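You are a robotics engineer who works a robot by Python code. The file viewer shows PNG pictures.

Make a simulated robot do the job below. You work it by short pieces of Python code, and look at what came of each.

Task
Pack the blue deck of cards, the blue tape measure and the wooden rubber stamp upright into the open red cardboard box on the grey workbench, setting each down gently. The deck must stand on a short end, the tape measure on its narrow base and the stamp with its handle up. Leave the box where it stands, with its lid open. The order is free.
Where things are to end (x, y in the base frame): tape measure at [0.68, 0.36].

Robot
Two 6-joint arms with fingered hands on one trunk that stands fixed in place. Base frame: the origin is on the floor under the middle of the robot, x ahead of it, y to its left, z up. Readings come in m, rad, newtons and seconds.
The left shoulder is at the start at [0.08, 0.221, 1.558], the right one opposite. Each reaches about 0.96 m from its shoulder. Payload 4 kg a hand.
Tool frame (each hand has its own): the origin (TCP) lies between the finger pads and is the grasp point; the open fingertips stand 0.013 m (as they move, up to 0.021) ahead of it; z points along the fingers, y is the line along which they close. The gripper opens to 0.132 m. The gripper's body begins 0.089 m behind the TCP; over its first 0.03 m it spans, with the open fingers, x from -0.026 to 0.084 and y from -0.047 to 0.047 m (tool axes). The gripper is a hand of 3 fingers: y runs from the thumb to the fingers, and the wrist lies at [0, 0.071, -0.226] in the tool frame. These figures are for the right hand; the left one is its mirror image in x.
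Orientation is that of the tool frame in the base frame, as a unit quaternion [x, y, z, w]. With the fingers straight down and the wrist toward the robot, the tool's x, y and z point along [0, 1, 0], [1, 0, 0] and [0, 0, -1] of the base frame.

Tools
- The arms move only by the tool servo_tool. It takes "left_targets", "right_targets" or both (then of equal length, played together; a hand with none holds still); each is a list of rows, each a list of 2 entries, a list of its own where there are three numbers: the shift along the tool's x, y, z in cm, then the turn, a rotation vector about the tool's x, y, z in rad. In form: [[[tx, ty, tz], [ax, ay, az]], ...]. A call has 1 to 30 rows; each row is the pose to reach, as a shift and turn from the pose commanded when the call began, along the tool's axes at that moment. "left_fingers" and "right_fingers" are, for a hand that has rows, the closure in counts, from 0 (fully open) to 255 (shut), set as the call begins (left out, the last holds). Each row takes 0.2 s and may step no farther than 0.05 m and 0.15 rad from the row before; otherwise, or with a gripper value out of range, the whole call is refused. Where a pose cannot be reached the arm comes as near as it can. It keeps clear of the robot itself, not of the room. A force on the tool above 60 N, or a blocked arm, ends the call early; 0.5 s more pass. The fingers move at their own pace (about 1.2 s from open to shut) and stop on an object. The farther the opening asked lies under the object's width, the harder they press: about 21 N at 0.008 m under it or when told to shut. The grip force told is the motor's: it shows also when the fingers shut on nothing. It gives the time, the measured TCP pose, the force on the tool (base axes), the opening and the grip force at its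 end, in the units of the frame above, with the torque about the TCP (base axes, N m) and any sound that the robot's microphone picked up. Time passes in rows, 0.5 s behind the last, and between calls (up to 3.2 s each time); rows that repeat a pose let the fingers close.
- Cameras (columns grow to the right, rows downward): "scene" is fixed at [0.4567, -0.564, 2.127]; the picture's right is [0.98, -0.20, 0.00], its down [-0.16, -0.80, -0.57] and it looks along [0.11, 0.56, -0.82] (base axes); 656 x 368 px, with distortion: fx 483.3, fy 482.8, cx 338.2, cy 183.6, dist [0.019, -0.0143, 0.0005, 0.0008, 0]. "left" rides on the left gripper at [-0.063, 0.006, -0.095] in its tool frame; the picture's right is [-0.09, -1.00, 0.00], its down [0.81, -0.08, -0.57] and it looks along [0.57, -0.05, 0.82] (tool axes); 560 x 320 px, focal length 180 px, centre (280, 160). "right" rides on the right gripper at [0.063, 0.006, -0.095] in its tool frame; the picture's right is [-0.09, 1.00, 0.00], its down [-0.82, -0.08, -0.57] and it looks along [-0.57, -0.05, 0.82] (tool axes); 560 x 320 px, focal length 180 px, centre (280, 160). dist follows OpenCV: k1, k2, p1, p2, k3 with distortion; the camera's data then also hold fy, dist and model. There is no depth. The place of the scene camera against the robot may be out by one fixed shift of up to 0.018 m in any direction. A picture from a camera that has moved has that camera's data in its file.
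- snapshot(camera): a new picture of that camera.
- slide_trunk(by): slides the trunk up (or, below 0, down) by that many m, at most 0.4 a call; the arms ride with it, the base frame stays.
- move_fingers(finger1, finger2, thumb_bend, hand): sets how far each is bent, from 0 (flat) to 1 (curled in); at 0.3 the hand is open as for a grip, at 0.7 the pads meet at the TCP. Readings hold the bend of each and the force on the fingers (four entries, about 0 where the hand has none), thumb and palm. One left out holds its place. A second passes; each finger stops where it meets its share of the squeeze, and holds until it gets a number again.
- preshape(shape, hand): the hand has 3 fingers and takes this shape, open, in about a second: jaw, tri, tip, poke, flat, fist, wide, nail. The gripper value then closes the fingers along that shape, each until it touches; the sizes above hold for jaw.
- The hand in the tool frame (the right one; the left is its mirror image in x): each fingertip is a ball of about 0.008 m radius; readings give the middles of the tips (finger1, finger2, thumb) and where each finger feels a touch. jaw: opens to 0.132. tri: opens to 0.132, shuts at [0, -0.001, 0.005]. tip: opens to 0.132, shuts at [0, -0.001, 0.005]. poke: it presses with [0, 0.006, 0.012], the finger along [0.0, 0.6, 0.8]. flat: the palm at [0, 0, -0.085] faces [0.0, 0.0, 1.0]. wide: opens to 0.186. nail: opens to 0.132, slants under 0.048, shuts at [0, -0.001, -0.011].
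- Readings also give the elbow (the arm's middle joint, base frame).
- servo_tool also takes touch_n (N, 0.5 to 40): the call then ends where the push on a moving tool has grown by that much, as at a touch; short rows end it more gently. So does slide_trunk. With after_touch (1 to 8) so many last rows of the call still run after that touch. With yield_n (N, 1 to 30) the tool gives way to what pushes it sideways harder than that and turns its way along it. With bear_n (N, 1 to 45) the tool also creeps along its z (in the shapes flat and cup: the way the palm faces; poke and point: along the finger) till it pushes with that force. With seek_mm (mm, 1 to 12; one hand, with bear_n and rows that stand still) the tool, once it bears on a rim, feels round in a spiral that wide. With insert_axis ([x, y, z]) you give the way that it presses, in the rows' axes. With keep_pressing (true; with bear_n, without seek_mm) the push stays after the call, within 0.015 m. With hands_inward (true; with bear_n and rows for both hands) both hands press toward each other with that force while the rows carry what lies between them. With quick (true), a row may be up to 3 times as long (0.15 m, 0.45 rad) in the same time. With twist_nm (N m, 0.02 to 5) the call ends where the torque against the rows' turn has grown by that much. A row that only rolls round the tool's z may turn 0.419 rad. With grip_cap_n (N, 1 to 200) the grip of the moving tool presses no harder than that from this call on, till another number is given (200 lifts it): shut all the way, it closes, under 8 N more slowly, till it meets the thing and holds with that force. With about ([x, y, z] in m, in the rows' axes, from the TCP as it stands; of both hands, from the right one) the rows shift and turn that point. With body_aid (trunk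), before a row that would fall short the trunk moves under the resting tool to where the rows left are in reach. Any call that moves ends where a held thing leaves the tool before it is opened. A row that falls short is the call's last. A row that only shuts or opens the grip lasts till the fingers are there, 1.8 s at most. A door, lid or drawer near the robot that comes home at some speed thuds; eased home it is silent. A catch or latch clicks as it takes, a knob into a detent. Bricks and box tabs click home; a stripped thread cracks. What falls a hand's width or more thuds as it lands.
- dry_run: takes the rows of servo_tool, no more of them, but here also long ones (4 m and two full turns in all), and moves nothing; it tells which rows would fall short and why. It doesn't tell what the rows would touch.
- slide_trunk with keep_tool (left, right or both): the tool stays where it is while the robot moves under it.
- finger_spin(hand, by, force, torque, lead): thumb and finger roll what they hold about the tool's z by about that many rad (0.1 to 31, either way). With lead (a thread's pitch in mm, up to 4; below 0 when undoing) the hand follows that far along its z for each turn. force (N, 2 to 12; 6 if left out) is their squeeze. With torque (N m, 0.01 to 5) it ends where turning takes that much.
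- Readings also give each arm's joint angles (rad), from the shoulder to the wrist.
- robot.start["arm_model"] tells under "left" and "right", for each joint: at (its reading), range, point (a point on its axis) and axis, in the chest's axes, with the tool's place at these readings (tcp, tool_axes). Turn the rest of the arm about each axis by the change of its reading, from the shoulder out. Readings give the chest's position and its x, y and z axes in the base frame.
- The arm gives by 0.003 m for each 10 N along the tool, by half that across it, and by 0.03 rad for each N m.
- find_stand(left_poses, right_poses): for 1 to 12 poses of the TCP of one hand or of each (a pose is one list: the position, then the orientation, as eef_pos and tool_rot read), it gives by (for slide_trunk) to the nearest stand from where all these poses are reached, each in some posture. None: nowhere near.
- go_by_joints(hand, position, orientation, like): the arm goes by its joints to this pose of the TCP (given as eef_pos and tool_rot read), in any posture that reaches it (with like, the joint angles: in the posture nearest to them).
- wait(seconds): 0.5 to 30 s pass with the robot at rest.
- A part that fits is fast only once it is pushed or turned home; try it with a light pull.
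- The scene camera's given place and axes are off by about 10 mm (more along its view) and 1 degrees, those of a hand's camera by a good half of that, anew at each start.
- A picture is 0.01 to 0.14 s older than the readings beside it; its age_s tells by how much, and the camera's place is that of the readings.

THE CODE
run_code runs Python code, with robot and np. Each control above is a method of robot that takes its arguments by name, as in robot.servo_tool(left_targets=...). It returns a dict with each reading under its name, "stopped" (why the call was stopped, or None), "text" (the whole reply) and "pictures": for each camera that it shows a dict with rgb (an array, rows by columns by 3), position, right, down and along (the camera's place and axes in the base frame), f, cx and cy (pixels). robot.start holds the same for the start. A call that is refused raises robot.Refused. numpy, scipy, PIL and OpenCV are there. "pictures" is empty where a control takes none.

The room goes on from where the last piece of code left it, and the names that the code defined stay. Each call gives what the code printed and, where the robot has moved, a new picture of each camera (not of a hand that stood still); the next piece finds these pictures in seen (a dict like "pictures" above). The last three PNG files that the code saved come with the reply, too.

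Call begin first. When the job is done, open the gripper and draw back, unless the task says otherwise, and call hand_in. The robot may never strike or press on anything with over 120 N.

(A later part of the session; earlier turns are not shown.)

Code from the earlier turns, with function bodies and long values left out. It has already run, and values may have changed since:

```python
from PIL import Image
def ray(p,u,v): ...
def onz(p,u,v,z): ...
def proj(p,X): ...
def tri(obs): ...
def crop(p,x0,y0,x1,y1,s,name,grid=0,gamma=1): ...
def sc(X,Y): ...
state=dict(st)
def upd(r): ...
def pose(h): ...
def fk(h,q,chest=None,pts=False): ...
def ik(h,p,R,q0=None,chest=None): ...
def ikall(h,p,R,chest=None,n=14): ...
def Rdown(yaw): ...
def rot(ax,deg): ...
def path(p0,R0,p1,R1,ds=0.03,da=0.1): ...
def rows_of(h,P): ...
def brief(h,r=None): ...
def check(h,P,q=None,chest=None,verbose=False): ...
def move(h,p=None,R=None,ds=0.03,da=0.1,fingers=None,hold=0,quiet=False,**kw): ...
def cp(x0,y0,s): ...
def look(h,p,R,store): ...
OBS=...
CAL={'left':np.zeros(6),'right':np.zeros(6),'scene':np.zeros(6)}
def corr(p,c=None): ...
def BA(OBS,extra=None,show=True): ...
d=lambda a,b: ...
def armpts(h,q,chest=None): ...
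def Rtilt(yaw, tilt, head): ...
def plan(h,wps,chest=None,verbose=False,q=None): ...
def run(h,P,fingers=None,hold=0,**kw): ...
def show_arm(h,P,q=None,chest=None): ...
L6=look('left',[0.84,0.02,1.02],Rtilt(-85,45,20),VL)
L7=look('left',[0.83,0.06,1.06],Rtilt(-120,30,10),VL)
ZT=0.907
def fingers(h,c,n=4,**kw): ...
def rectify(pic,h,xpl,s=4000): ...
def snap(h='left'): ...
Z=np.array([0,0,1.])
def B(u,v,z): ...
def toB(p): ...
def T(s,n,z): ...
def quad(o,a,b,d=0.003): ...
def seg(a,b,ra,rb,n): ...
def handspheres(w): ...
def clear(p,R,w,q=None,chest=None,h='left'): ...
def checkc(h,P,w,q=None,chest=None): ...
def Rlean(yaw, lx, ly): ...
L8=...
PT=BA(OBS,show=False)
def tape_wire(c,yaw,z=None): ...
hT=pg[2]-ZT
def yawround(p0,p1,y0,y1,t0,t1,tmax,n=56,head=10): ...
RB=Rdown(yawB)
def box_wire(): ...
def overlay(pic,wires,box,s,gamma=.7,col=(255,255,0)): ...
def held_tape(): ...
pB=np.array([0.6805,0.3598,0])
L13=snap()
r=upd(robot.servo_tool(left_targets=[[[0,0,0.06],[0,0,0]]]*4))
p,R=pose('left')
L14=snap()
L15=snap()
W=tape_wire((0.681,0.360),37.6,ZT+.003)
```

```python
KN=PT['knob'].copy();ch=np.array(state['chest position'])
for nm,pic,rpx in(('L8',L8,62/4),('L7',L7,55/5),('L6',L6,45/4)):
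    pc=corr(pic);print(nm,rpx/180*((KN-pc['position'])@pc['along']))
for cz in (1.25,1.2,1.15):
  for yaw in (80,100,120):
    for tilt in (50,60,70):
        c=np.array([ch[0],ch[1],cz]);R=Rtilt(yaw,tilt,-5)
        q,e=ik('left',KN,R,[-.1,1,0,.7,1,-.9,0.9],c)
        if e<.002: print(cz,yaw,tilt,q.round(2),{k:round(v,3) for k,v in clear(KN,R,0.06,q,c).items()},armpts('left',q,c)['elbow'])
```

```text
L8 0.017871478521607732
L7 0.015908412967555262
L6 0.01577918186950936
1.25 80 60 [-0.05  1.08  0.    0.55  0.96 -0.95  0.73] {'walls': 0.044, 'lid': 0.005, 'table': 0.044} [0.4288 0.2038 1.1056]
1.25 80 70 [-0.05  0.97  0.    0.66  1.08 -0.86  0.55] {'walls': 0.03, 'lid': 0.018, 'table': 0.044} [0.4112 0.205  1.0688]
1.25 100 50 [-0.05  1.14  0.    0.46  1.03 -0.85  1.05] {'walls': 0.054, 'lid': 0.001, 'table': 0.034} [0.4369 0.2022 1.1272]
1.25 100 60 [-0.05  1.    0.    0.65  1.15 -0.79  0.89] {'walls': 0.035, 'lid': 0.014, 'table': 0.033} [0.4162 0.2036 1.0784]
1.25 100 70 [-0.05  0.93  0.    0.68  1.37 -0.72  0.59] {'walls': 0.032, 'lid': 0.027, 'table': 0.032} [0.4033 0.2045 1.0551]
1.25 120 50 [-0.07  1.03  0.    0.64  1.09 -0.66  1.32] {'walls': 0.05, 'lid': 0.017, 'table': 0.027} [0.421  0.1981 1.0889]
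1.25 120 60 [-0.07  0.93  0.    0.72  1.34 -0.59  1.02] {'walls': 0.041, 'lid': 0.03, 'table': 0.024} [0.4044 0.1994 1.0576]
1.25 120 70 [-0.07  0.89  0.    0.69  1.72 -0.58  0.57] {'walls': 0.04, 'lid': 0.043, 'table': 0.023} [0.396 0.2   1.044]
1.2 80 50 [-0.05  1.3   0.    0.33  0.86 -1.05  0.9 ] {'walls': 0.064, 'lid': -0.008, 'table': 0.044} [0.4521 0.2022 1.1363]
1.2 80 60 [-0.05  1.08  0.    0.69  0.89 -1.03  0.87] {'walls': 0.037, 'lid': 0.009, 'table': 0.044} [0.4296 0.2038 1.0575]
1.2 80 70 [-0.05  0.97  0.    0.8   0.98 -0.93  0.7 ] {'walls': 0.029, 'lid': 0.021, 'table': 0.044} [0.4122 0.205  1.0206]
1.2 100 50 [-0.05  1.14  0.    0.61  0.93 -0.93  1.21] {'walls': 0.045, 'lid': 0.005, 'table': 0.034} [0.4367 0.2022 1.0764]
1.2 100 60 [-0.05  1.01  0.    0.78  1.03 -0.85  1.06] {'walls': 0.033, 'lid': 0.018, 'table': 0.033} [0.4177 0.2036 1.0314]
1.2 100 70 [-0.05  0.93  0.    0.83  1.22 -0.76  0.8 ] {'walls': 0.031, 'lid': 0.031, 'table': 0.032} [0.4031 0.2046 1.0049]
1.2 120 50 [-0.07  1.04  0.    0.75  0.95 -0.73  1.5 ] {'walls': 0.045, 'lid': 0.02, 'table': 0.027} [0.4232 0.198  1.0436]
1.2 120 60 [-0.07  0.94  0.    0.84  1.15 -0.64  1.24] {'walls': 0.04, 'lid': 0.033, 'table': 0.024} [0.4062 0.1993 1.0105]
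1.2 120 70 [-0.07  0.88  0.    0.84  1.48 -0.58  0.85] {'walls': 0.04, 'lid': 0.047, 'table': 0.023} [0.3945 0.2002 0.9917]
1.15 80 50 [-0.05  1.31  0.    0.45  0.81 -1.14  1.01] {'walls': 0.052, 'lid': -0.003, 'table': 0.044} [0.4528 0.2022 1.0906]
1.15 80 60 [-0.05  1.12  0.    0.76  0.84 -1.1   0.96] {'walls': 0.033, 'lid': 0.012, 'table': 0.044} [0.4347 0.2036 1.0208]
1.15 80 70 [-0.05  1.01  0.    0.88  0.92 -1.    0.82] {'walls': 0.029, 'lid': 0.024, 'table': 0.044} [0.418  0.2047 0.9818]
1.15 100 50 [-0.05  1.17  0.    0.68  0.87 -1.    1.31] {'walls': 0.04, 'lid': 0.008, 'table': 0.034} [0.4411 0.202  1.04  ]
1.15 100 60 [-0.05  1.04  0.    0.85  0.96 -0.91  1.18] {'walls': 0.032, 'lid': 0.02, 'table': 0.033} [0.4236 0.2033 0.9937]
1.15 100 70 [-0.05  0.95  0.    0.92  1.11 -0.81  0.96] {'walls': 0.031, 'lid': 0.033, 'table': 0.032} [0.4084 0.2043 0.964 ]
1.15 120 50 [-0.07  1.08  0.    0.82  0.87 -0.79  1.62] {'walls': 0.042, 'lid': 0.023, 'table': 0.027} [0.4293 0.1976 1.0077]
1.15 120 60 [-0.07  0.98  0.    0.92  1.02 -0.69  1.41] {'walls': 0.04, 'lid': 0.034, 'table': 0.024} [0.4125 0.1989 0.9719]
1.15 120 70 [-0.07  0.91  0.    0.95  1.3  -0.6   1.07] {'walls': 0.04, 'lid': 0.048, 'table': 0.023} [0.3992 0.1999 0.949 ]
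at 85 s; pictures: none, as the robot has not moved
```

```python
for cz in (1.2,):
 for head in (5,15,25):
  for dy in (90,110,-90,-120,-150):
    for tilt in (45,55,65,75):
        c=np.array([ch[0],ch[1],cz]);R=Rtilt(head+dy,tilt,head)
        q,e=ik('left',KN,R,[-.1,1,0,.7,1,-.9,0.9] if dy>0 else [-.1,1,0,.7,-1,-.9,-1.2],c)
        if e<.002: print(head,dy,tilt,q.round(2),{k:round(v,3) for k,v in clear(KN,R,0.06,q,c).items()})
```

```text
5 90 45 [-0.09  1.28  0.    0.4   0.72 -0.95  1.25] {'walls': 0.083, 'lid': 0.013, 'table': 0.042}
5 90 55 [-0.1   1.08  0.    0.73  0.71 -0.91  1.21] {'walls': 0.066, 'lid': 0.031, 'table': 0.041}
5 90 65 [-0.1   0.96  0.    0.86  0.77 -0.8   1.06] {'walls': 0.062, 'lid': 0.043, 'table': 0.041}
5 90 75 [-0.11  0.89  0.    0.9   0.92 -0.66  0.83] {'walls': 0.064, 'lid': 0.058, 'table': 0.041}
5 110 45 [-0.1   1.13  0.    0.65  0.7  -0.8   1.58] {'walls': 0.074, 'lid': 0.028, 'table': 0.033}
5 110 55 [-0.11  1.    0.    0.83  0.76 -0.7   1.45] {'walls': 0.067, 'lid': 0.042, 'table': 0.031}
5 110 65 [-0.11  0.91  0.    0.9   0.93 -0.58  1.21] {'walls': 0.067, 'lid': 0.055, 'table': 0.03}
5 110 75 [-0.11  0.86  0.    0.89  1.26 -0.47  0.79] {'walls': 0.069, 'lid': 0.071, 'table': 0.029}
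5 -90 65 [-0.3   1.28  0.    0.21 -1.24 -1.13 -0.36] {'walls': 0.18, 'lid': 0.152, 'table': 0.026}
5 -90 75 [-0.31  1.15  0.    0.37 -1.37 -1.11 -0.21] {'walls': 0.178, 'lid': 0.162, 'table': 0.006}
5 -120 55 [-0.29  1.2   0.    0.39 -1.34 -0.99 -0.91] {'walls': 0.172, 'lid': 0.147, 'table': 0.027}
5 -120 65 [-0.29  1.09  0.    0.51 -1.51 -0.97 -0.73] {'walls': 0.172, 'lid': 0.155, 'table': 0.022}
5 -120 75 [-0.3   1.07  0.    0.44 -1.75 -0.99 -0.42] {'walls': 0.173, 'lid': 0.162, 'table': 0.001}
5 -150 45 [-0.25  1.13  0.    0.58 -1.17 -0.73 -1.6 ] {'walls': 0.151, 'lid': 0.125, 'table': 0.023}
5 -150 55 [-0.26  1.02  0.    0.7  -1.42 -0.68 -1.36] {'walls': 0.153, 'lid': 0.142, 'table': 0.019}
5 -150 65 [-0.26  0.96  0.    0.7  -1.75 -0.68 -1.01] {'walls': 0.156, 'lid': 0.154, 'table': 0.017}
5 -150 75 [-0.27  0.96  0.    0.58 -2.11 -0.79 -0.61] {'walls': 0.157, 'lid': 0.162, 'table': 0.012}
15 90 45 [-0.13  1.23  0.    0.5   0.53 -0.86  1.5 ] {'walls': 0.1, 'lid': 0.04, 'table': 0.042}
15 90 55 [-0.15  1.06  0.    0.76  0.5  -0.8   1.46] {'walls': 0.093, 'lid': 0.057, 'table': 0.041}
15 90 65 [-0.16  0.96  0.    0.87  0.51 -0.67  1.34] {'walls': 0.095, 'lid': 0.073, 'table': 0.041}
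15 90 75 [-0.17  0.89  0.    0.9   0.61 -0.5   1.13] {'walls': 0.1, 'lid': 0.09, 'table': 0.041}
15 110 45 [-0.15  1.12  0.    0.68  0.45 -0.69  1.86] {'walls': 0.098, 'lid': 0.056, 'table': 0.033}
15 110 55 [-0.16  1.    0.    0.83  0.46 -0.58  1.76] {'walls': 0.098, 'lid': 0.07, 'table': 0.031}
15 110 65 [-0.17  0.91  0.    0.89  0.57 -0.42  1.56] {'walls': 0.102, 'lid': 0.087, 'table': 0.03}
15 110 75 [-0.18  0.86  0.    0.88  0.95 -0.26  1.07] {'walls': 0.106, 'lid': 0.105, 'table': 0.029}
15 -150 55 [-0.31  1.26  0.    0.21 -1.67 -0.9  -1.01] {'walls': 0.178, 'lid': 0.16, 'table': 0.019}
15 -150 65 [-0.31  1.2   0.    0.21 -1.91 -0.96 -0.76] {'walls': 0.175, 'lid': 0.167, 'table': 0.017}
25 90 45 [-0.18  1.26  0.    0.44  0.32 -0.74  1.76] {'walls': 0.123, 'lid': 0.064, 'table': 0.042}
25 90 55 [-0.2   1.09  0.    0.7   0.23 -0.69  1.74] {'walls': 0.121, 'lid': 0.086, 'table': 0.041}
25 90 65 [-0.21  0.99  0.    0.8   0.17 -0.56  1.68] {'walls': 0.127, 'lid': 0.106, 'table': 0.041}
25 90 75 [-0.23  0.93  0.    0.82  0.14 -0.38  1.6 ] {'walls': 0.134, 'lid': 0.126, 'table': 0.041}
25 110 45 [-0.19  1.16  0.    0.61  0.14 -0.59  2.19] {'walls': 0.124, 'lid': 0.083, 'table': 0.033}
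25 110 55 [-0.21  1.03  0.    0.76  0.05 -0.48  2.16] {'walls': 0.128, 'lid': 0.102, 'table': 0.031}
25 110 65 [-0.23  0.96  0.    0.81 -0.03 -0.32  2.14] {'walls': 0.135, 'lid': 0.122, 'table': 0.03}
25 110 75 [-0.24  0.91  0.    0.78 -0.22 -0.11  2.22] {'walls': 0.14, 'lid': 0.141, 'table': 0.029}
at 85 s; pictures: none, as the robot has not moved
```

```python
RS=Rtilt(105,60,15)
P,_=plan('left',[([0.66,0.36,1.13],Rtilt(125,5,15)),([0.57,0.27,1.15],Rtilt(115,25,15)),([0.62,0.12,1.15],Rtilt(105,50,15)),([0.72,0.05,1.15],RS)]);c=checkc('left',P,0.05);print(c)
if c[1]<.002 and min(c[3].values())>.03:
    run('left',P)
    r=upd(robot.slide_trunk(by=-0.16,keep_tool='left'));brief('left',r)
    r=upd(robot.slide_trunk(by=-0.13));brief('left',r);print(state['chest position'])
    pS=KN+0.001*RS[:,2]
    P,_=plan('left',[(pS-0.07*RS[:,2],RS)]);c=checkc('left',P,0.065);print(c)
    if c[1]<.002 and min(c[3].values())>.03:
        run('left',P,fingers=128,hold=2);L16=snap()
```

```text
(array([-0.34,  0.26,  0.  ,  1.76,  0.2 , -0.86,  1.73]), 0.0, 0.15, {'walls': 0.0743, 'lid': 0.0735, 'table': 0.1936})
left t 89.8 p [0.7237 0.0509 1.1504] y [-0.263  0.965 -0.005] z [ 0.837  0.225 -0.5  ] F [0.6, 0.8, 0.5] w 0.0476 gf 0.1 q [-0.34, 0.267, 0.0, 1.77, 0.201, -0.864, 1.733] stop None
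left t 92.7 p [0.7234 0.0505 1.1503] y [-0.264  0.965 -0.004] z [ 0.838  0.227 -0.496] F [-0.1, -1.0, 1.1] w 0.0476 gf 0.2 q [-0.34, 0.49, 0.0, 1.958, 0.157, -1.272, 1.817] stop None
left t 94.8 p [0.7224 0.0494 1.022 ] y [-0.264  0.965 -0.004] z [ 0.838  0.227 -0.496] F [0.0, 0.8, 0.0] w 0.0476 gf 0.1 q [-0.34, 0.496, 0.0, 1.958, 0.157, -1.276, 1.819] stop None
[0.0035, -0.0006, 1.207]
(array([-0.19,  0.84,  0.  ,  1.22,  0.37, -0.94,  1.58]), 0.0, 0.13, {'walls': 0.123, 'lid': 0.0655, 'table': 0.0756})
left t 96.8 p [0.9013 0.0873 1.0016] y [-0.258  0.966 -0.002] z [ 0.836  0.222 -0.502] F [-0.2, 0.0, 0.7] w 0.0647 gf 0.0 q [-0.188, 0.834, 0.0, 1.246, 0.367, -0.951, 1.583] stop None
at 97 s; pictures: scene, right, left
```

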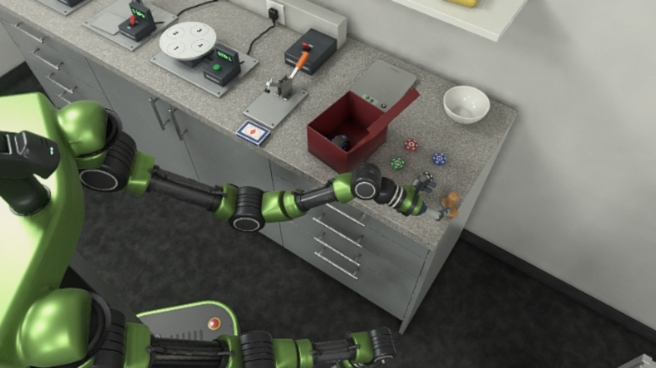

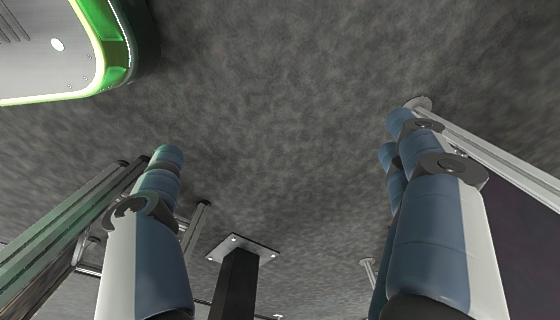

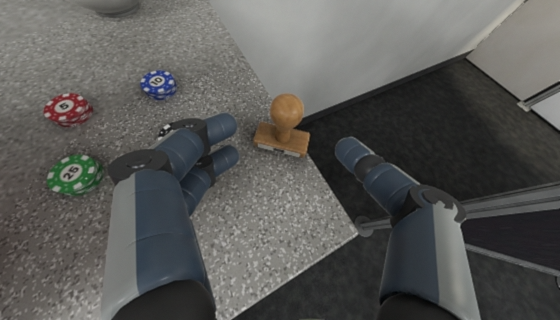

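```python
def stamp_wire(c,yaw,z0=None,R=None):
    z0=ZT if z0 is None else z0
    e=np.array([np.cos(np.radians(yaw)),np.sin(np.radians(yaw)),0]);n=np.array([e[1],-e[0],0]);c=np.array([c[0],c[1],z0])
    cs_=[(-1,-1),(-1,1),(1,1),(1,-1),(-1,-1)]
    W=[np.array([c+a*.031*e+b*.0145*n+h*Z for a,b in cs_]) for h in(0,.018)]
    t=np.linspace(0,2*np.pi,25);k=c+.062*Z
    for a,b in((e,n),(e,Z),(n,Z)): W.append(k+.016*(np.cos(t)[:,None]*a+np.sin(t)[:,None]*b))
    return W
W=stamp_wire(KN,94)
Image.fromarray(overlay(L16,W,(220,70,360,180),8)).save('a.png')
```

```text
at 97 s; pictures: a.png
```

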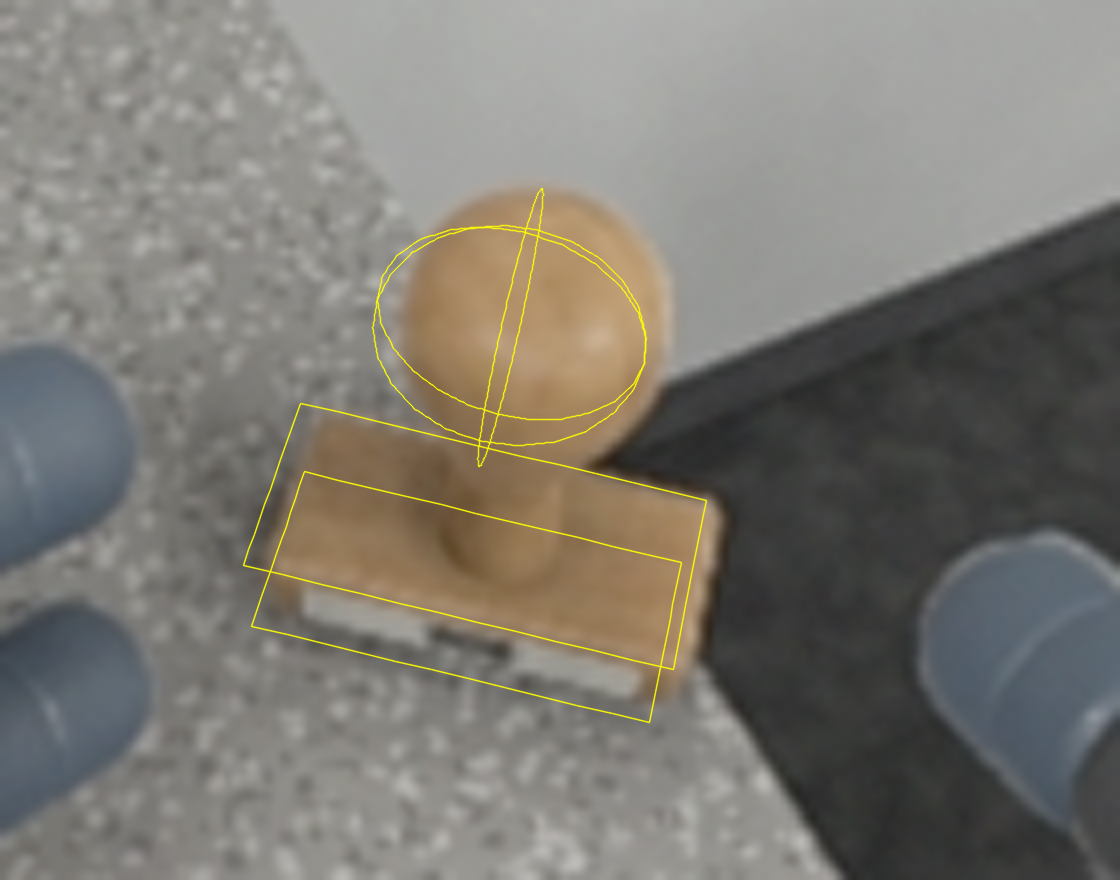

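```python
a16=cp(220,70,8)
OBS['knob'].append((L16,*a16(539,319)))
OBS['corner'].append((L16,357.5,234));OBS['blue'].append((L16,158,81));OBS['green'].append((L16,72,171));OBS['red'].append((L16,65.5,106))
OBS['label'].append((L16,*a16(470,645)))
PT=BA(OBS,show=False);print(CAL['left'],PT['knob'],PT['label'])
for n in('knob','label','corner','blue','green','red'): print(n,PT[n],[round(float(np.linalg.norm(proj(corr(p),PT[n])[0]-(u,v))),1) for p,u,v in OBS[n]])
KN=PT['knob'].copy();pS=KN+0.001*RS[:,2]
move('left',pS-0.032*RS[:,2],RS,ds=0.01,hold=2);L17=snap()
Image.fromarray(overlay(L17,stamp_wire(KN,94),(200,70,380,200),6)).save('a.png')
```

```text
[-0.0044  0.0035 -0.0021 -0.0076  0.0005  0.0131] [0.9573 0.0983 0.9704] [0.9403 0.097  0.9202]
knob [0.9573 0.0983 0.9704] [0.2, 0.3, 0.9, 0.1, 0.2, 1.1]
label [0.9403 0.097  0.9202] [0.1, 0.3, 0.3, 0.2]
corner [ 0.8795 -0.0084  0.9111] [0.1, 0.5, 0.7, 0.8]
blue [0.9842 0.2742 0.9217] [0.3, 0.1, 0.2, 0.1, 0.3]
green [0.8501 0.2819 0.9226] [0.2, 0.3, 0.1]
red [0.913  0.3443 0.9225] [0.1, 0.2, 0.1]
left t 98.0 p [0.9302 0.0909 0.9864] y [-0.258  0.966 -0.002] z [ 0.836  0.222 -0.502] F [0.3, -0.4, 0.5] w 0.0647 gf 0.1 q [-0.173, 0.906, 0.0, 1.059, 0.419, -0.85, 1.508] stop None
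at 98 s; pictures: scene, left, a.png
```

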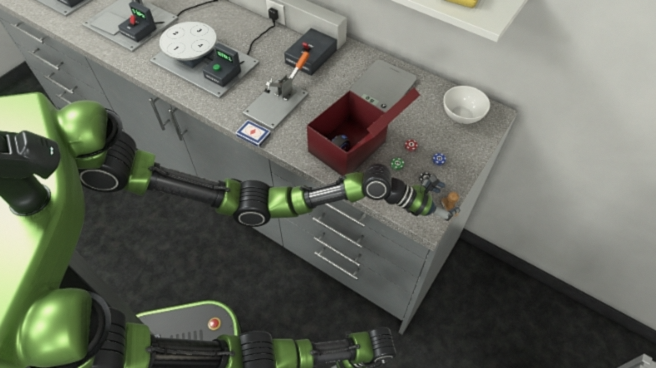

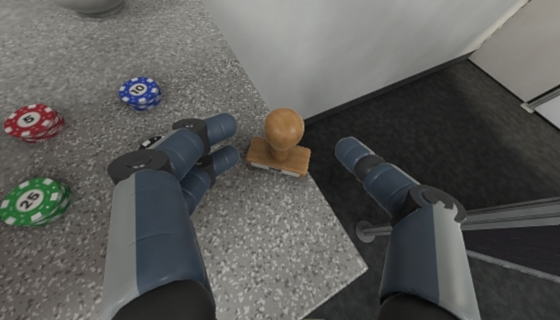

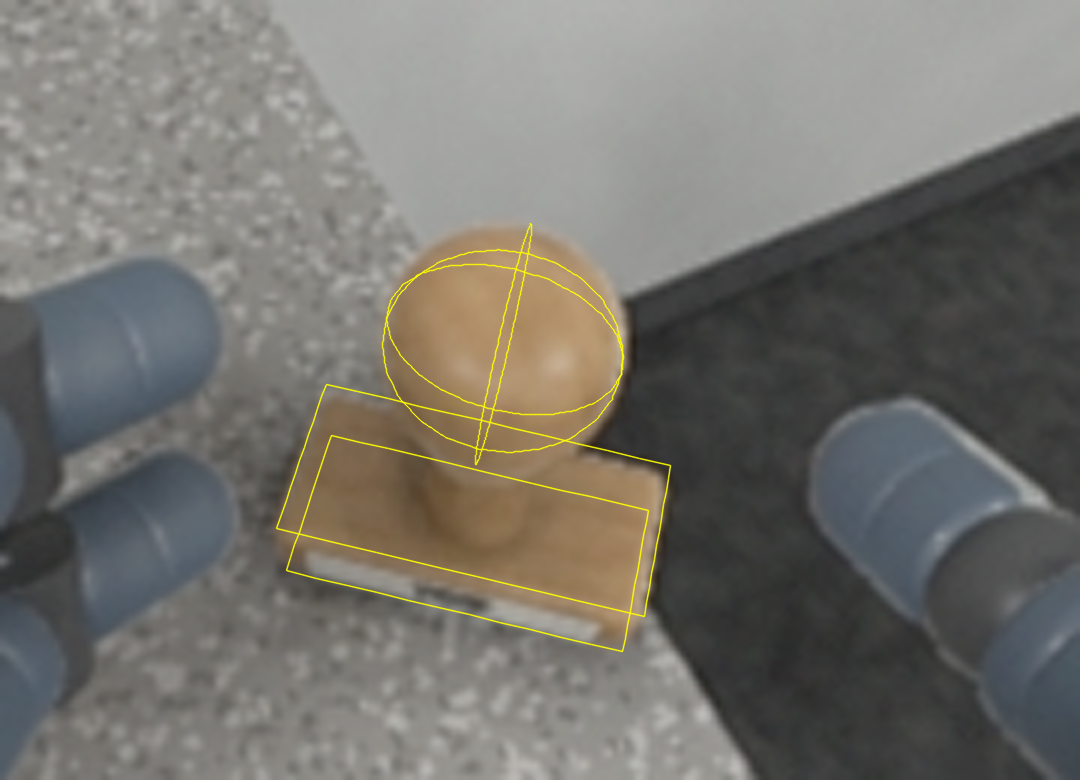

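```python
pS=KN-0.002*RS[:,2]-0.0012*RS[:,1]
move('left',pS,RS,ds=0.006,hold=2,touch_n=3)
fingers('left',172,n=4)
L18=snap();p,R=pose('left');print(R.T@(KN-p))
tips=[p+R@np.array(t) for t in state['left_fingertips']]
def ball(c,r):
    t=np.linspace(0,2*np.pi,25);pc=corr(L18);return c+r*(np.cos(t)[:,None]*pc['right']+np.sin(t)[:,None]*pc['down'])
Image.fromarray(overlay(L18,stamp_wire(KN,94)+[ball(t,.008) for t in tips],(200,80,380,220),6)).save('a.png')
```

```text
left t 100.4 p [0.9555 0.0958 0.973 ] y [-0.258  0.966 -0.002] z [ 0.836  0.222 -0.502] F [-0.3, 0.1, -0.6] w 0.0647 gf 0.0 q [-0.159, 0.988, 0.0, 0.857, 0.489, -0.745, 1.417] stop None
172 w 0.0433 gf 0.2 [[-0.0118, 0.0291, 0.0054], [0.0114, 0.03, 0.006], [-0.0005, -0.0298, 0.0042]] [0.1, 0.0, 0.0, 0.0, 0.0, 0.0] F [0.5, 0.4, -0.7] None
[0.001  0.0019 0.0034]
at 102 s; pictures: scene, left, a.png
```

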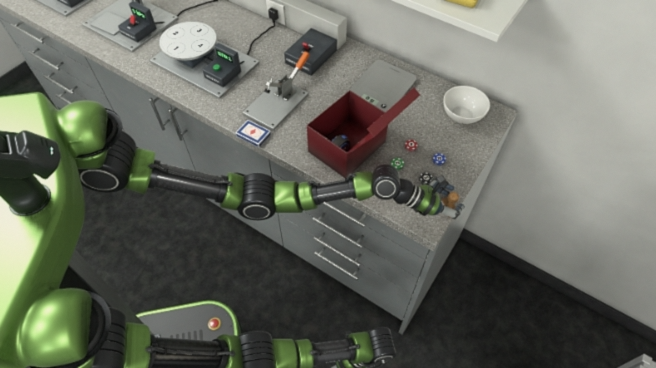

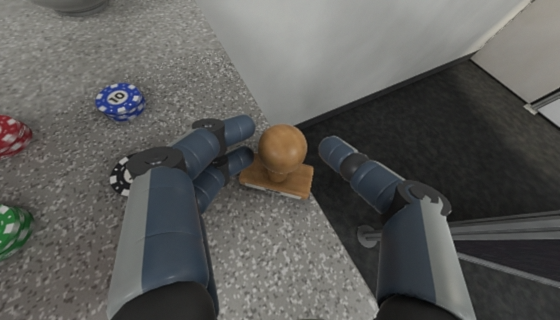

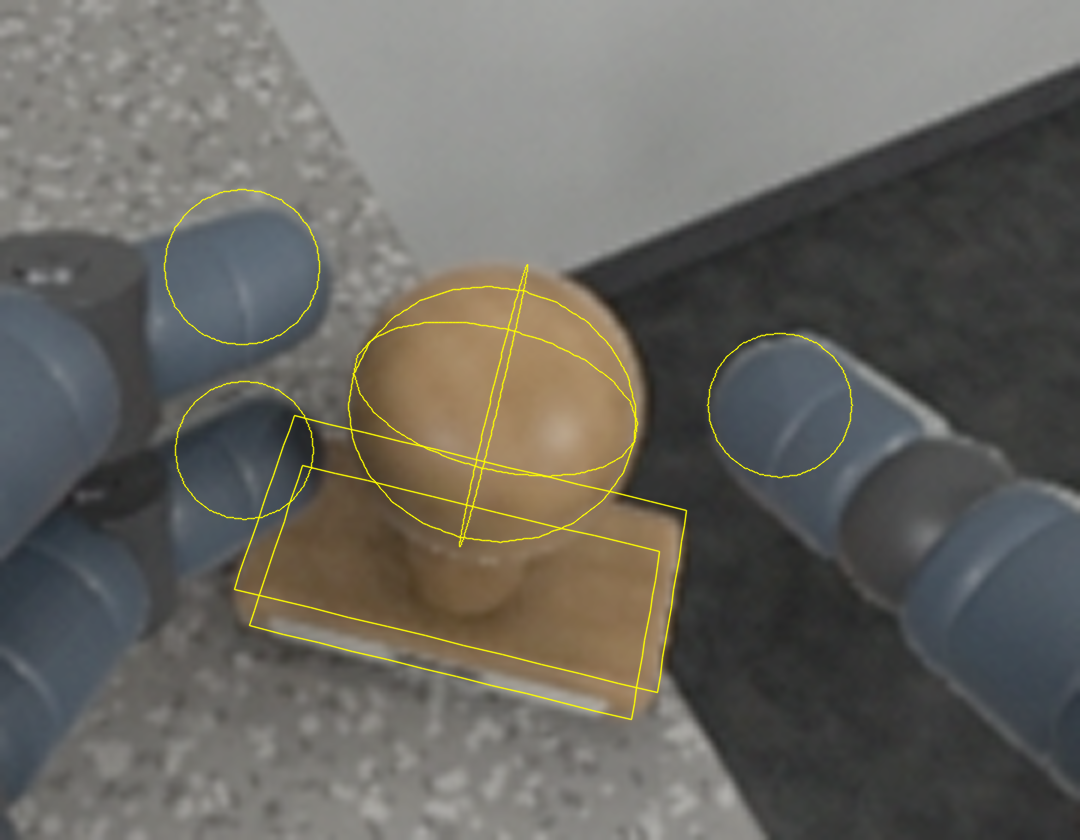

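```python
r=upd(robot.servo_tool(left_targets=[[[0.05,0.03,0.12],[0,0,0]]]*2))
fingers('left',255,n=6,grip_cap_n=4)
L19=snap()
fingers('left',255,n=4,grip_cap_n=12)
L20=snap();brief('left')
Image.fromarray(np.hstack([overlay(x,stamp_wire(KN,94),(200,80,380,220),4) for x in(L19,L20)])).save('a.png')
```

```text
255 w 0.0222 gf 3.5 [[-0.0125, 0.0185, 0.0044], [0.0116, 0.0204, 0.0067], [-0.0007, -0.0204, 0.003]] [1.2, 3.3, 0.0, 0.0, 4.5, 0.0] F [-0.4, -0.3, -0.6] None
255 w 0.0217 gf 12.0 [[-0.0113, 0.0183, 0.0046], [0.0116, 0.0204, 0.0067], [0.0003, -0.0193, 0.0038]] [4.3, 6.9, 0.1, 0.1, 11.5, 0.0] F [-0.2, -0.2, 0.3] None
left t 106.0 p [0.9574 0.096  0.9714] y [-0.258  0.966 -0.002] z [ 0.836  0.222 -0.502] F [-0.2, -0.2, 0.3] w 0.0217 gf 12.0 q [-0.159, 0.99, 0.0, 0.85, 0.49, -0.744, 1.414] stop None
at 106 s; pictures: scene, left, a.png
```

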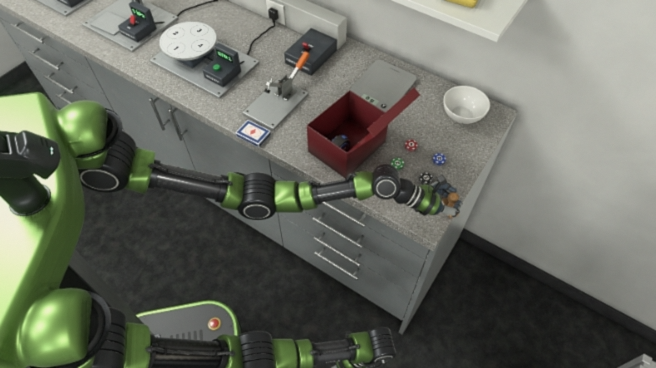

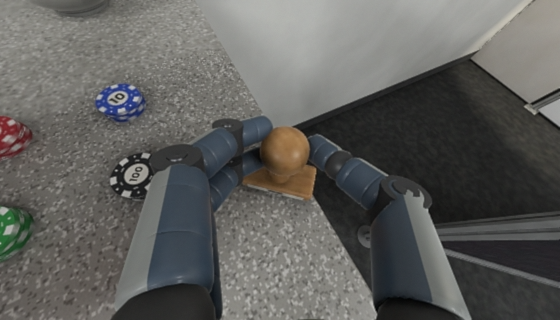

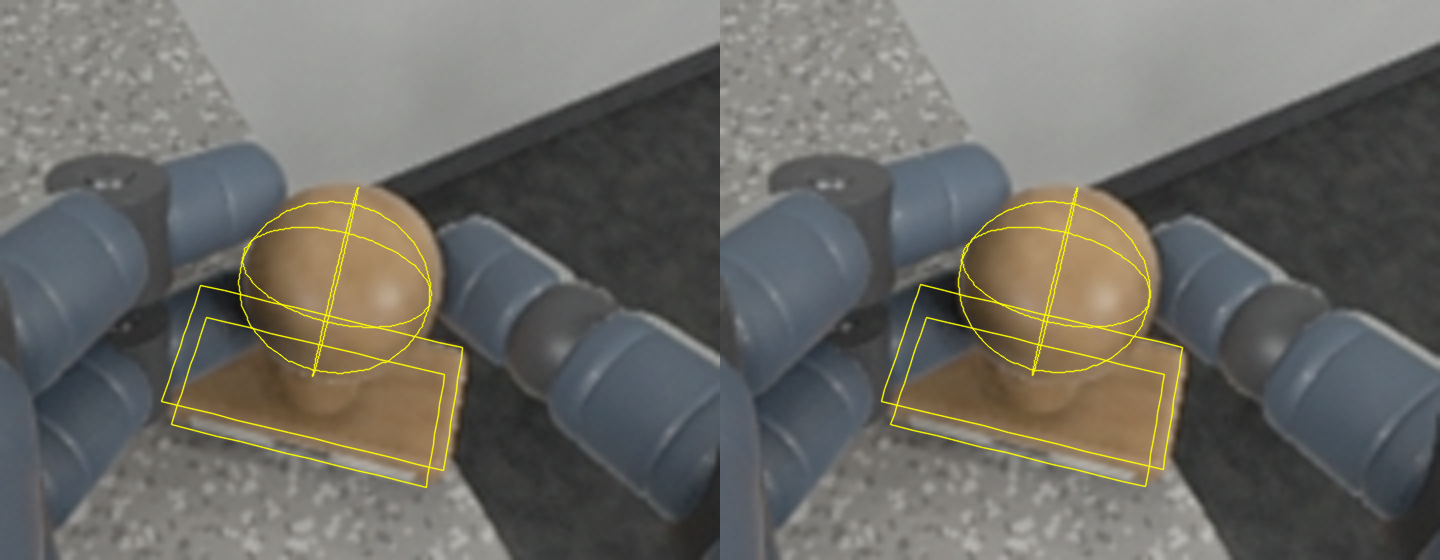

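```python
ps,Rs=pose('left');hS=ps[2]-ZT
def held_stamp():
    p,R=pose('left');return [p+((w-ps)@Rs)@R.T for w in stamp_wire(KN+[0.0003,-0.0012,0],94)]
move('left',ps+[-0.003,0,0.015],RS,ds=0.004)
move('left',ps+[-0.04,0,0.028],RS,ds=0.01,hold=2)
L21=snap();print(state['left_finger forces'])
Image.fromarray(overlay(L21,held_stamp(),(200,80,380,220),5)).save('a.png')
```

```text
left t 107.2 p [0.9535 0.0957 0.985 ] y [-0.255  0.967  0.006] z [ 0.836  0.224 -0.501] F [0.4, -0.6, -0.4] w 0.0217 gf 12.0 q [-0.161, 0.986, 0.0, 0.897, 0.461, -0.784, 1.443] stop None
left t 108.7 p [0.9156 0.0952 1.0006] y [-0.263  0.965 -0.001] z [ 0.838  0.228 -0.495] F [-0.3, 0.1, 0.4] w 0.0217 gf 12.0 q [-0.171, 0.871, 0.0, 1.168, 0.391, -0.911, 1.55] stop None
[4.3, 7.5, 0.0, 0.0, 11.3, 0.0]
at 109 s; pictures: scene, left, a.png
```

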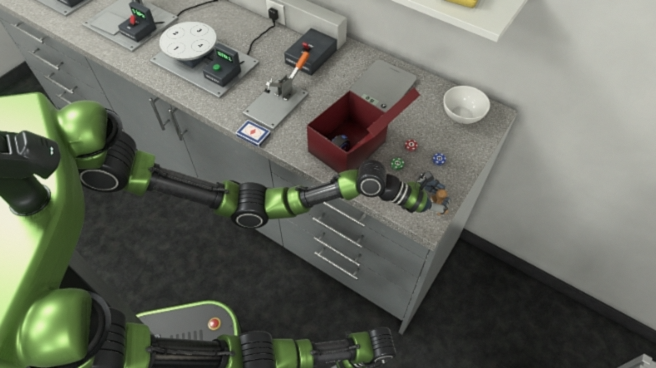

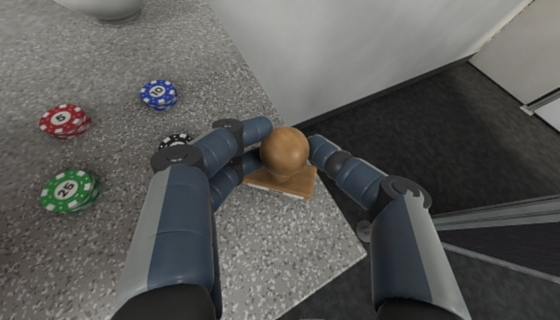

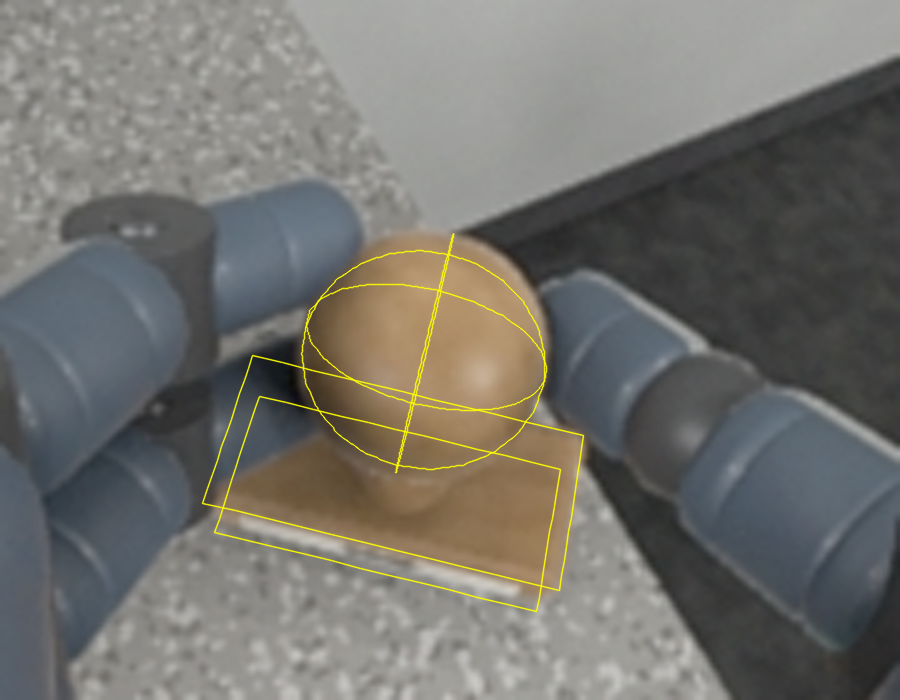

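```python
P,_=plan('left',[([0.74,0.08,1.02],RS)]);c=checkc('left',P,0.025);print(c)
assert c[1]<.002 and min(c[3].values())>.03
run('left',P)
r=upd(robot.slide_trunk(by=0.15,keep_tool='left'));brief('left',r)
r=upd(robot.slide_trunk(by=0.10));brief('left',r);print(state['chest position'])
pI=T(0.095,0.662,0);print(pI)
P,_=plan('left',[([0.56,0.20,1.10],RS),([0.49,0.36,1.06],RS),(pI+[0,0,1.01],RS)]);c=checkc('left',P,0.025);print(c)
print(checkc('left',path(pI+[0,0,1.01],RS,pI+[0,0,0.971],RS),0.05,c[0]))
if c[1]<.002 and min(c[3].values())>.03:
    run('left',P,hold=2);L22=snap()
    Image.fromarray(overlay(L22,held_stamp(),(200,80,380,220),5)).save('a.png')
```

```text
(array([-0.26,  0.51,  0.  ,  1.92,  0.24, -1.27,  1.76]), 0.0, 0.14, {'walls': 0.1205, 'lid': 0.0635, 'table': 0.0759})
left t 110.5 p [0.7423 0.0803 1.02  ] y [-0.264  0.965 -0.003] z [ 0.834  0.226 -0.503] F [-0.7, -0.2, 0.5] w 0.0218 gf 11.9 q [-0.267, 0.513, 0.0, 1.923, 0.23, -1.274, 1.766] stop None
left t 113.3 p [0.7423 0.0801 1.0198] y [-0.264  0.965 -0.003] z [ 0.834  0.226 -0.503] F [0.1, -0.2, -0.2] w 0.0218 gf 11.9 q [-0.267, 0.302, 0.0, 1.752, 0.281, -0.906, 1.66] stop None
left t 115.2 p [0.7431 0.0809 1.1178] y [-0.264  0.965 -0.003] z [ 0.834  0.226 -0.503] F [-0.1, 0.3, 0.0] w 0.0222 gf 11.7 q [-0.267, 0.302, 0.0, 1.754, 0.281, -0.906, 1.658] stop None
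[0.0057, -0.0004, 1.4571]
[0.5175 0.4236 0.    ]
(array([ 0.77, -0.16,  0.  ,  1.96,  1.12, -1.4 ,  0.69]), 0.0, 0.12, {'walls': 0.0566, 'lid': 0.0762, 'table': 0.0821})
(array([ 0.77, -0.17,  0.  ,  1.86,  1.14, -1.35,  0.58]), 0.0, 0.06, {'walls': 0.0514, 'lid': 0.1966, 'table': 0.0431})
left t 119.7 p [0.5185 0.4253 1.0117] y [-0.258  0.966  0.002] z [ 0.837  0.224 -0.5  ] F [-0.1, -0.4, -0.4] w 0.0219 gf 12.1 q [0.771, -0.162, 0.0, 1.976, 1.114, -1.407, 0.693] stop None
at 120 s; pictures: scene, right, left, a.png
```

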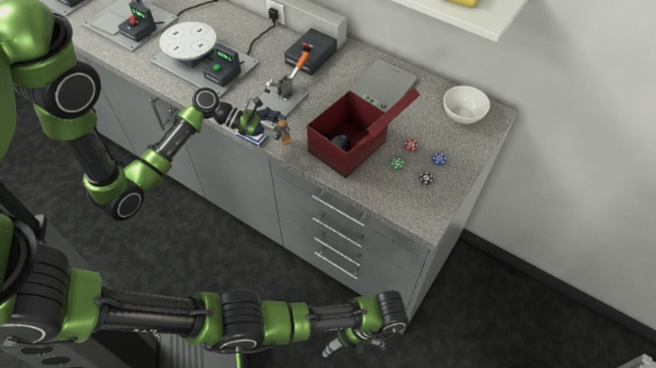

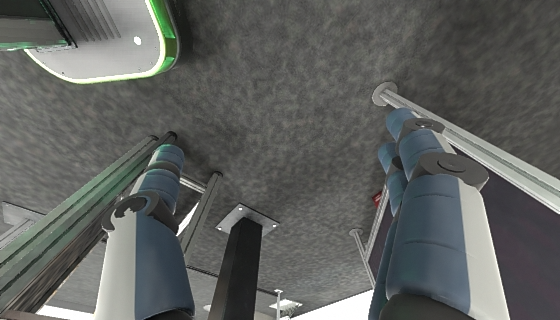

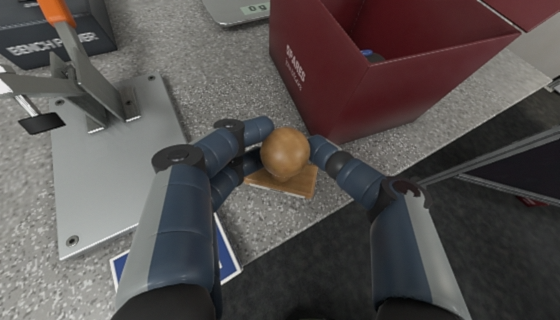

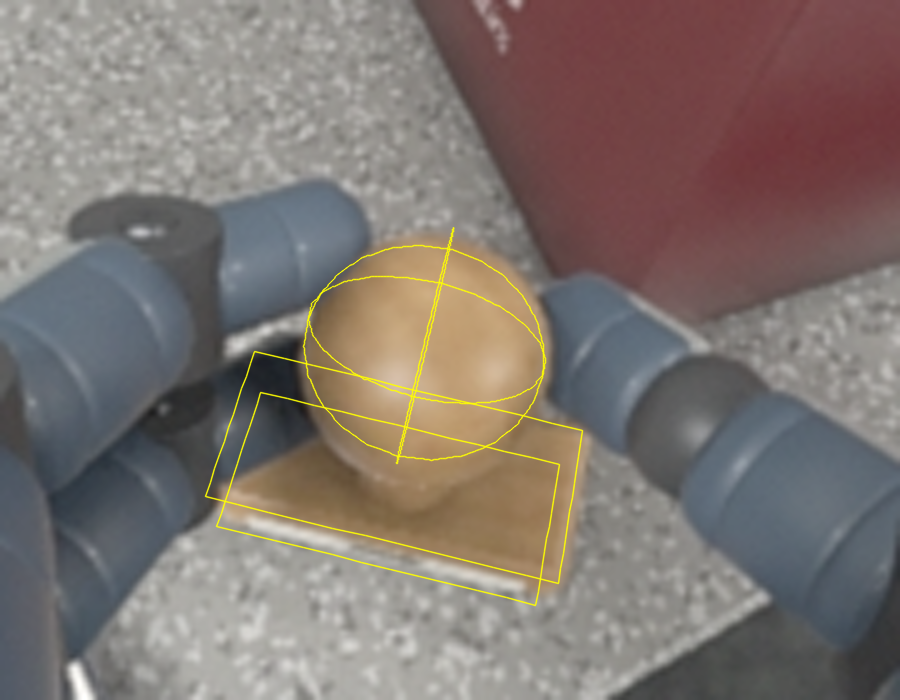

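```python
move('left',pI+[0,0,ZT+hS+0.010],RS,ds=0.008,hold=2)
r=move('left',pI+[0,0,ZT+hS-0.005],RS,ds=0.001,touch_n=1.8)
r=upd(robot.wait(seconds=0.6));brief('left',r);print(state['left_finger forces'])
L23=snap()
Image.fromarray(overlay(L23,held_stamp(),(200,80,380,220),5)).save('a.png')
```

```text
left t 121.0 p [0.5152 0.4225 0.9816] y [-0.258  0.966  0.002] z [ 0.837  0.224 -0.5  ] F [-0.3, -0.4, -0.1] w 0.0219 gf 12.2 q [0.77, -0.175, 0.0, 1.902, 1.129, -1.367, 0.613] stop None
left t 124.3 p [0.5181 0.4235 0.9713] y [-0.256  0.967  0.003] z [ 0.837  0.223 -0.5  ] F [0.3, 0.2, 0.9] w 0.0218 gf 12.1 q [0.766, -0.171, 0.0, 1.868, 1.133, -1.351, 0.586] stop stopped in row 14 (left hand): the force on the tool changed by as much as was asked; the commanded pose now lies on the row's line, as far along as the tool got
left t 124.9 p [0.518  0.4234 0.9713] y [-0.256  0.967  0.003] z [ 0.837  0.223 -0.5  ] F [0.0, -0.2, 0.7] w 0.0218 gf 12.0 q [0.766, -0.171, 0.0, 1.868, 1.133, -1.351, 0.586] stop None
[4.6, 7.2, 0.0, 0.0, 11.0, 0.0]
at 125 s; pictures: scene, left, a.png
```

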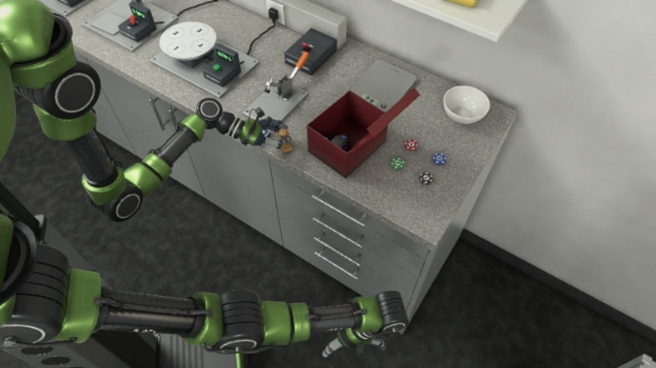

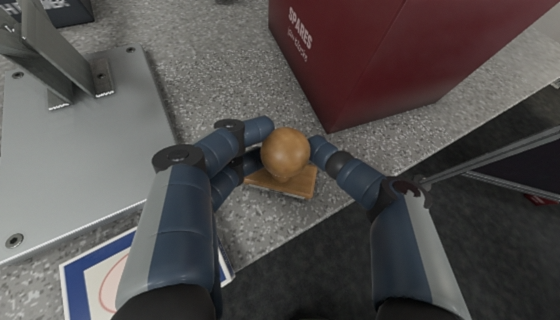

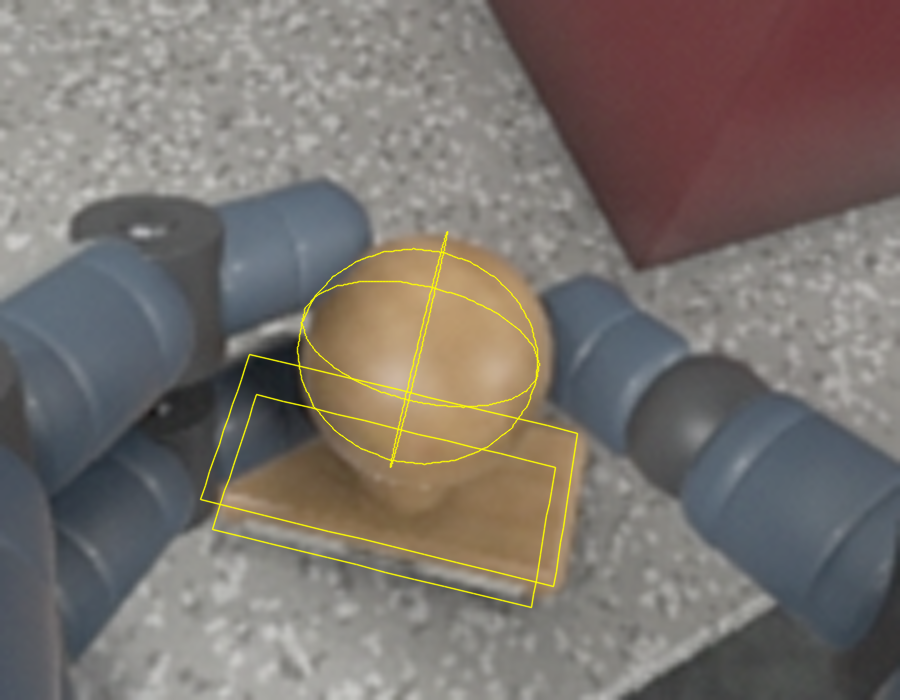

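```python
fingers('left',255,n=3,grip_cap_n=3)
fingers('left',195,n=3)
fingers('left',150,n=4)
L24=snap()
p,R=pose('left')
move('left',p-0.04*RS[:,2]+[0,0,0.01],RS,ds=0.01,hold=2);L25=snap()
move('left',p-0.08*RS[:,2]+[0,0,0.05],RS,ds=0.02,hold=2);L26=snap()
Image.fromarray(np.hstack([overlay(x,stamp_wire((0.519,0.4245),94),(200,60,380,260),3) for x in (L24,L25,L26)])).save('a.png')
```

```text
255 w 0.0206 gf 2.9 [[-0.0129, 0.0184, 0.0054], [0.0122, 0.0186, 0.0063], [-0.0002, -0.0203, 0.0047]] [1.4, 3.5, 0.0, 0.0, 4.3, 0.0] F [-0.1, -1.1, 0.3] None
195 w 0.0324 gf 0.0 [[-0.012, 0.0238, 0.006], [0.0106, 0.0239, 0.0047], [0.0003, -0.0248, 0.0037]] [0.1, 0.0, 0.0, 0.1, 0.0, 0.0] F [-0.1, -0.5, 0.0] None
150 w 0.0543 gf 0.1 [[-0.0121, 0.0346, 0.0043], [0.0112, 0.0344, 0.0052], [-0.0004, -0.0365, 0.0043]] [0.0, 0.1, 0.1, 0.1, 0.0, 0.0] F [0.7, -0.9, 0.5] None
left t 130.4 p [0.4857 0.4143 1.0019] y [-0.259  0.966  0.002] z [ 0.835  0.225 -0.501] F [-0.2, 0.0, 0.2] w 0.0543 gf 0.0 q [0.822, -0.244, 0.0, 2.018, 1.134, -1.431, 0.634] stop None
left t 131.7 p [0.45   0.4054 1.0595] y [-0.256  0.967 -0.009] z [ 0.839  0.218 -0.498] F [0.2, -1.0, 0.0] w 0.0543 gf 0.1 q [0.906, -0.298, 0.0, 2.229, 1.161, -1.573, 0.749] stop None
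at 132 s; pictures: scene, left, a.png
```

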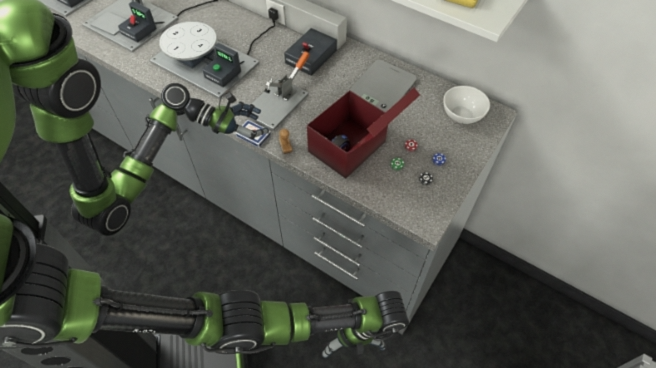

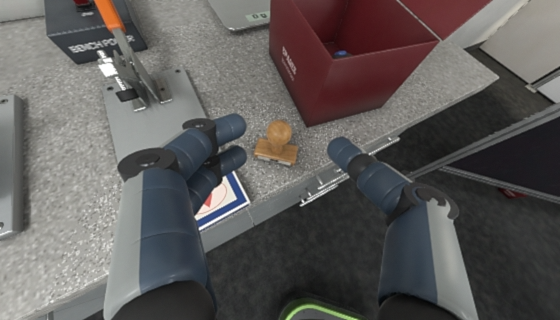

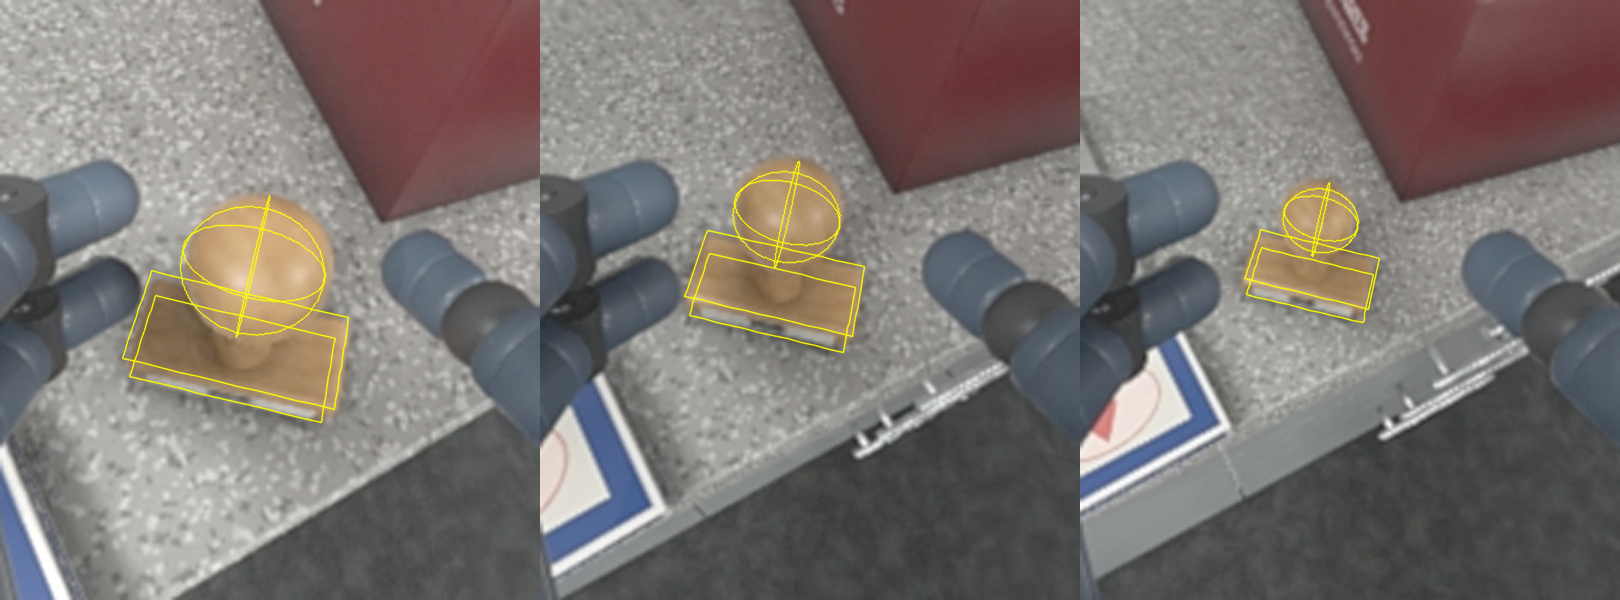

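```python
r=upd(robot.slide_trunk(by=0.09));brief('left',r);print(state['chest position'])
KN2=np.array([0.5196,0.4238,0.9704]);RV=Rdown(-86)
P,_=plan('left',[([0.52,0.33,1.15],RS)])
n=36
for k in range(1,n+1):
    f=k/n;y=105+(-86-105)*f;t=np.interp(y,[-86,-60,-20,105],[15,35,58,60])
    P.append((np.array([0.52,0.33,1.15])+f*np.array([0,0.03,-0.04]),Rtilt(y,t,15)))
P+=path(*P[-1],KN2+[0,0,0.07],RV)
c=checkc('left',P,0.055);print(c)
if c[1]<.002 and min(c[3].values())>.025:
    run('left',P,hold=2);L27=snap()
    Image.fromarray(overlay(L27,stamp_wire(KN2,94),(200,40,380,200),5)).save('a.png')
```

```text
left t 133.5 p [0.4505 0.4056 1.1491] y [-0.256  0.967 -0.009] z [ 0.839  0.218 -0.498] F [1.0, -1.0, -0.3] w 0.0543 gf 0.0 q [0.906, -0.298, 0.0, 2.229, 1.161, -1.571, 0.749] stop None
[0.0036, 0.0008, 1.5461]
(array([ 0.29,  0.25,  0.  ,  1.65, -0.68, -1.68, -1.95]), 0.0, 0.12, {'walls': 0.0474, 'lid': 0.1657, 'table': 0.1204})
left t 143.5 p [0.52   0.4234 1.0421] y [ 0.072 -0.997  0.004] z [ 0.004 -0.004 -1.   ] F [-0.3, 0.3, -0.9] w 0.0542 gf 0.1 q [0.293, 0.239, 0.0, 1.67, -0.679, -1.688, -1.953] stop None
at 144 s; pictures: scene, right, left, a.png
```

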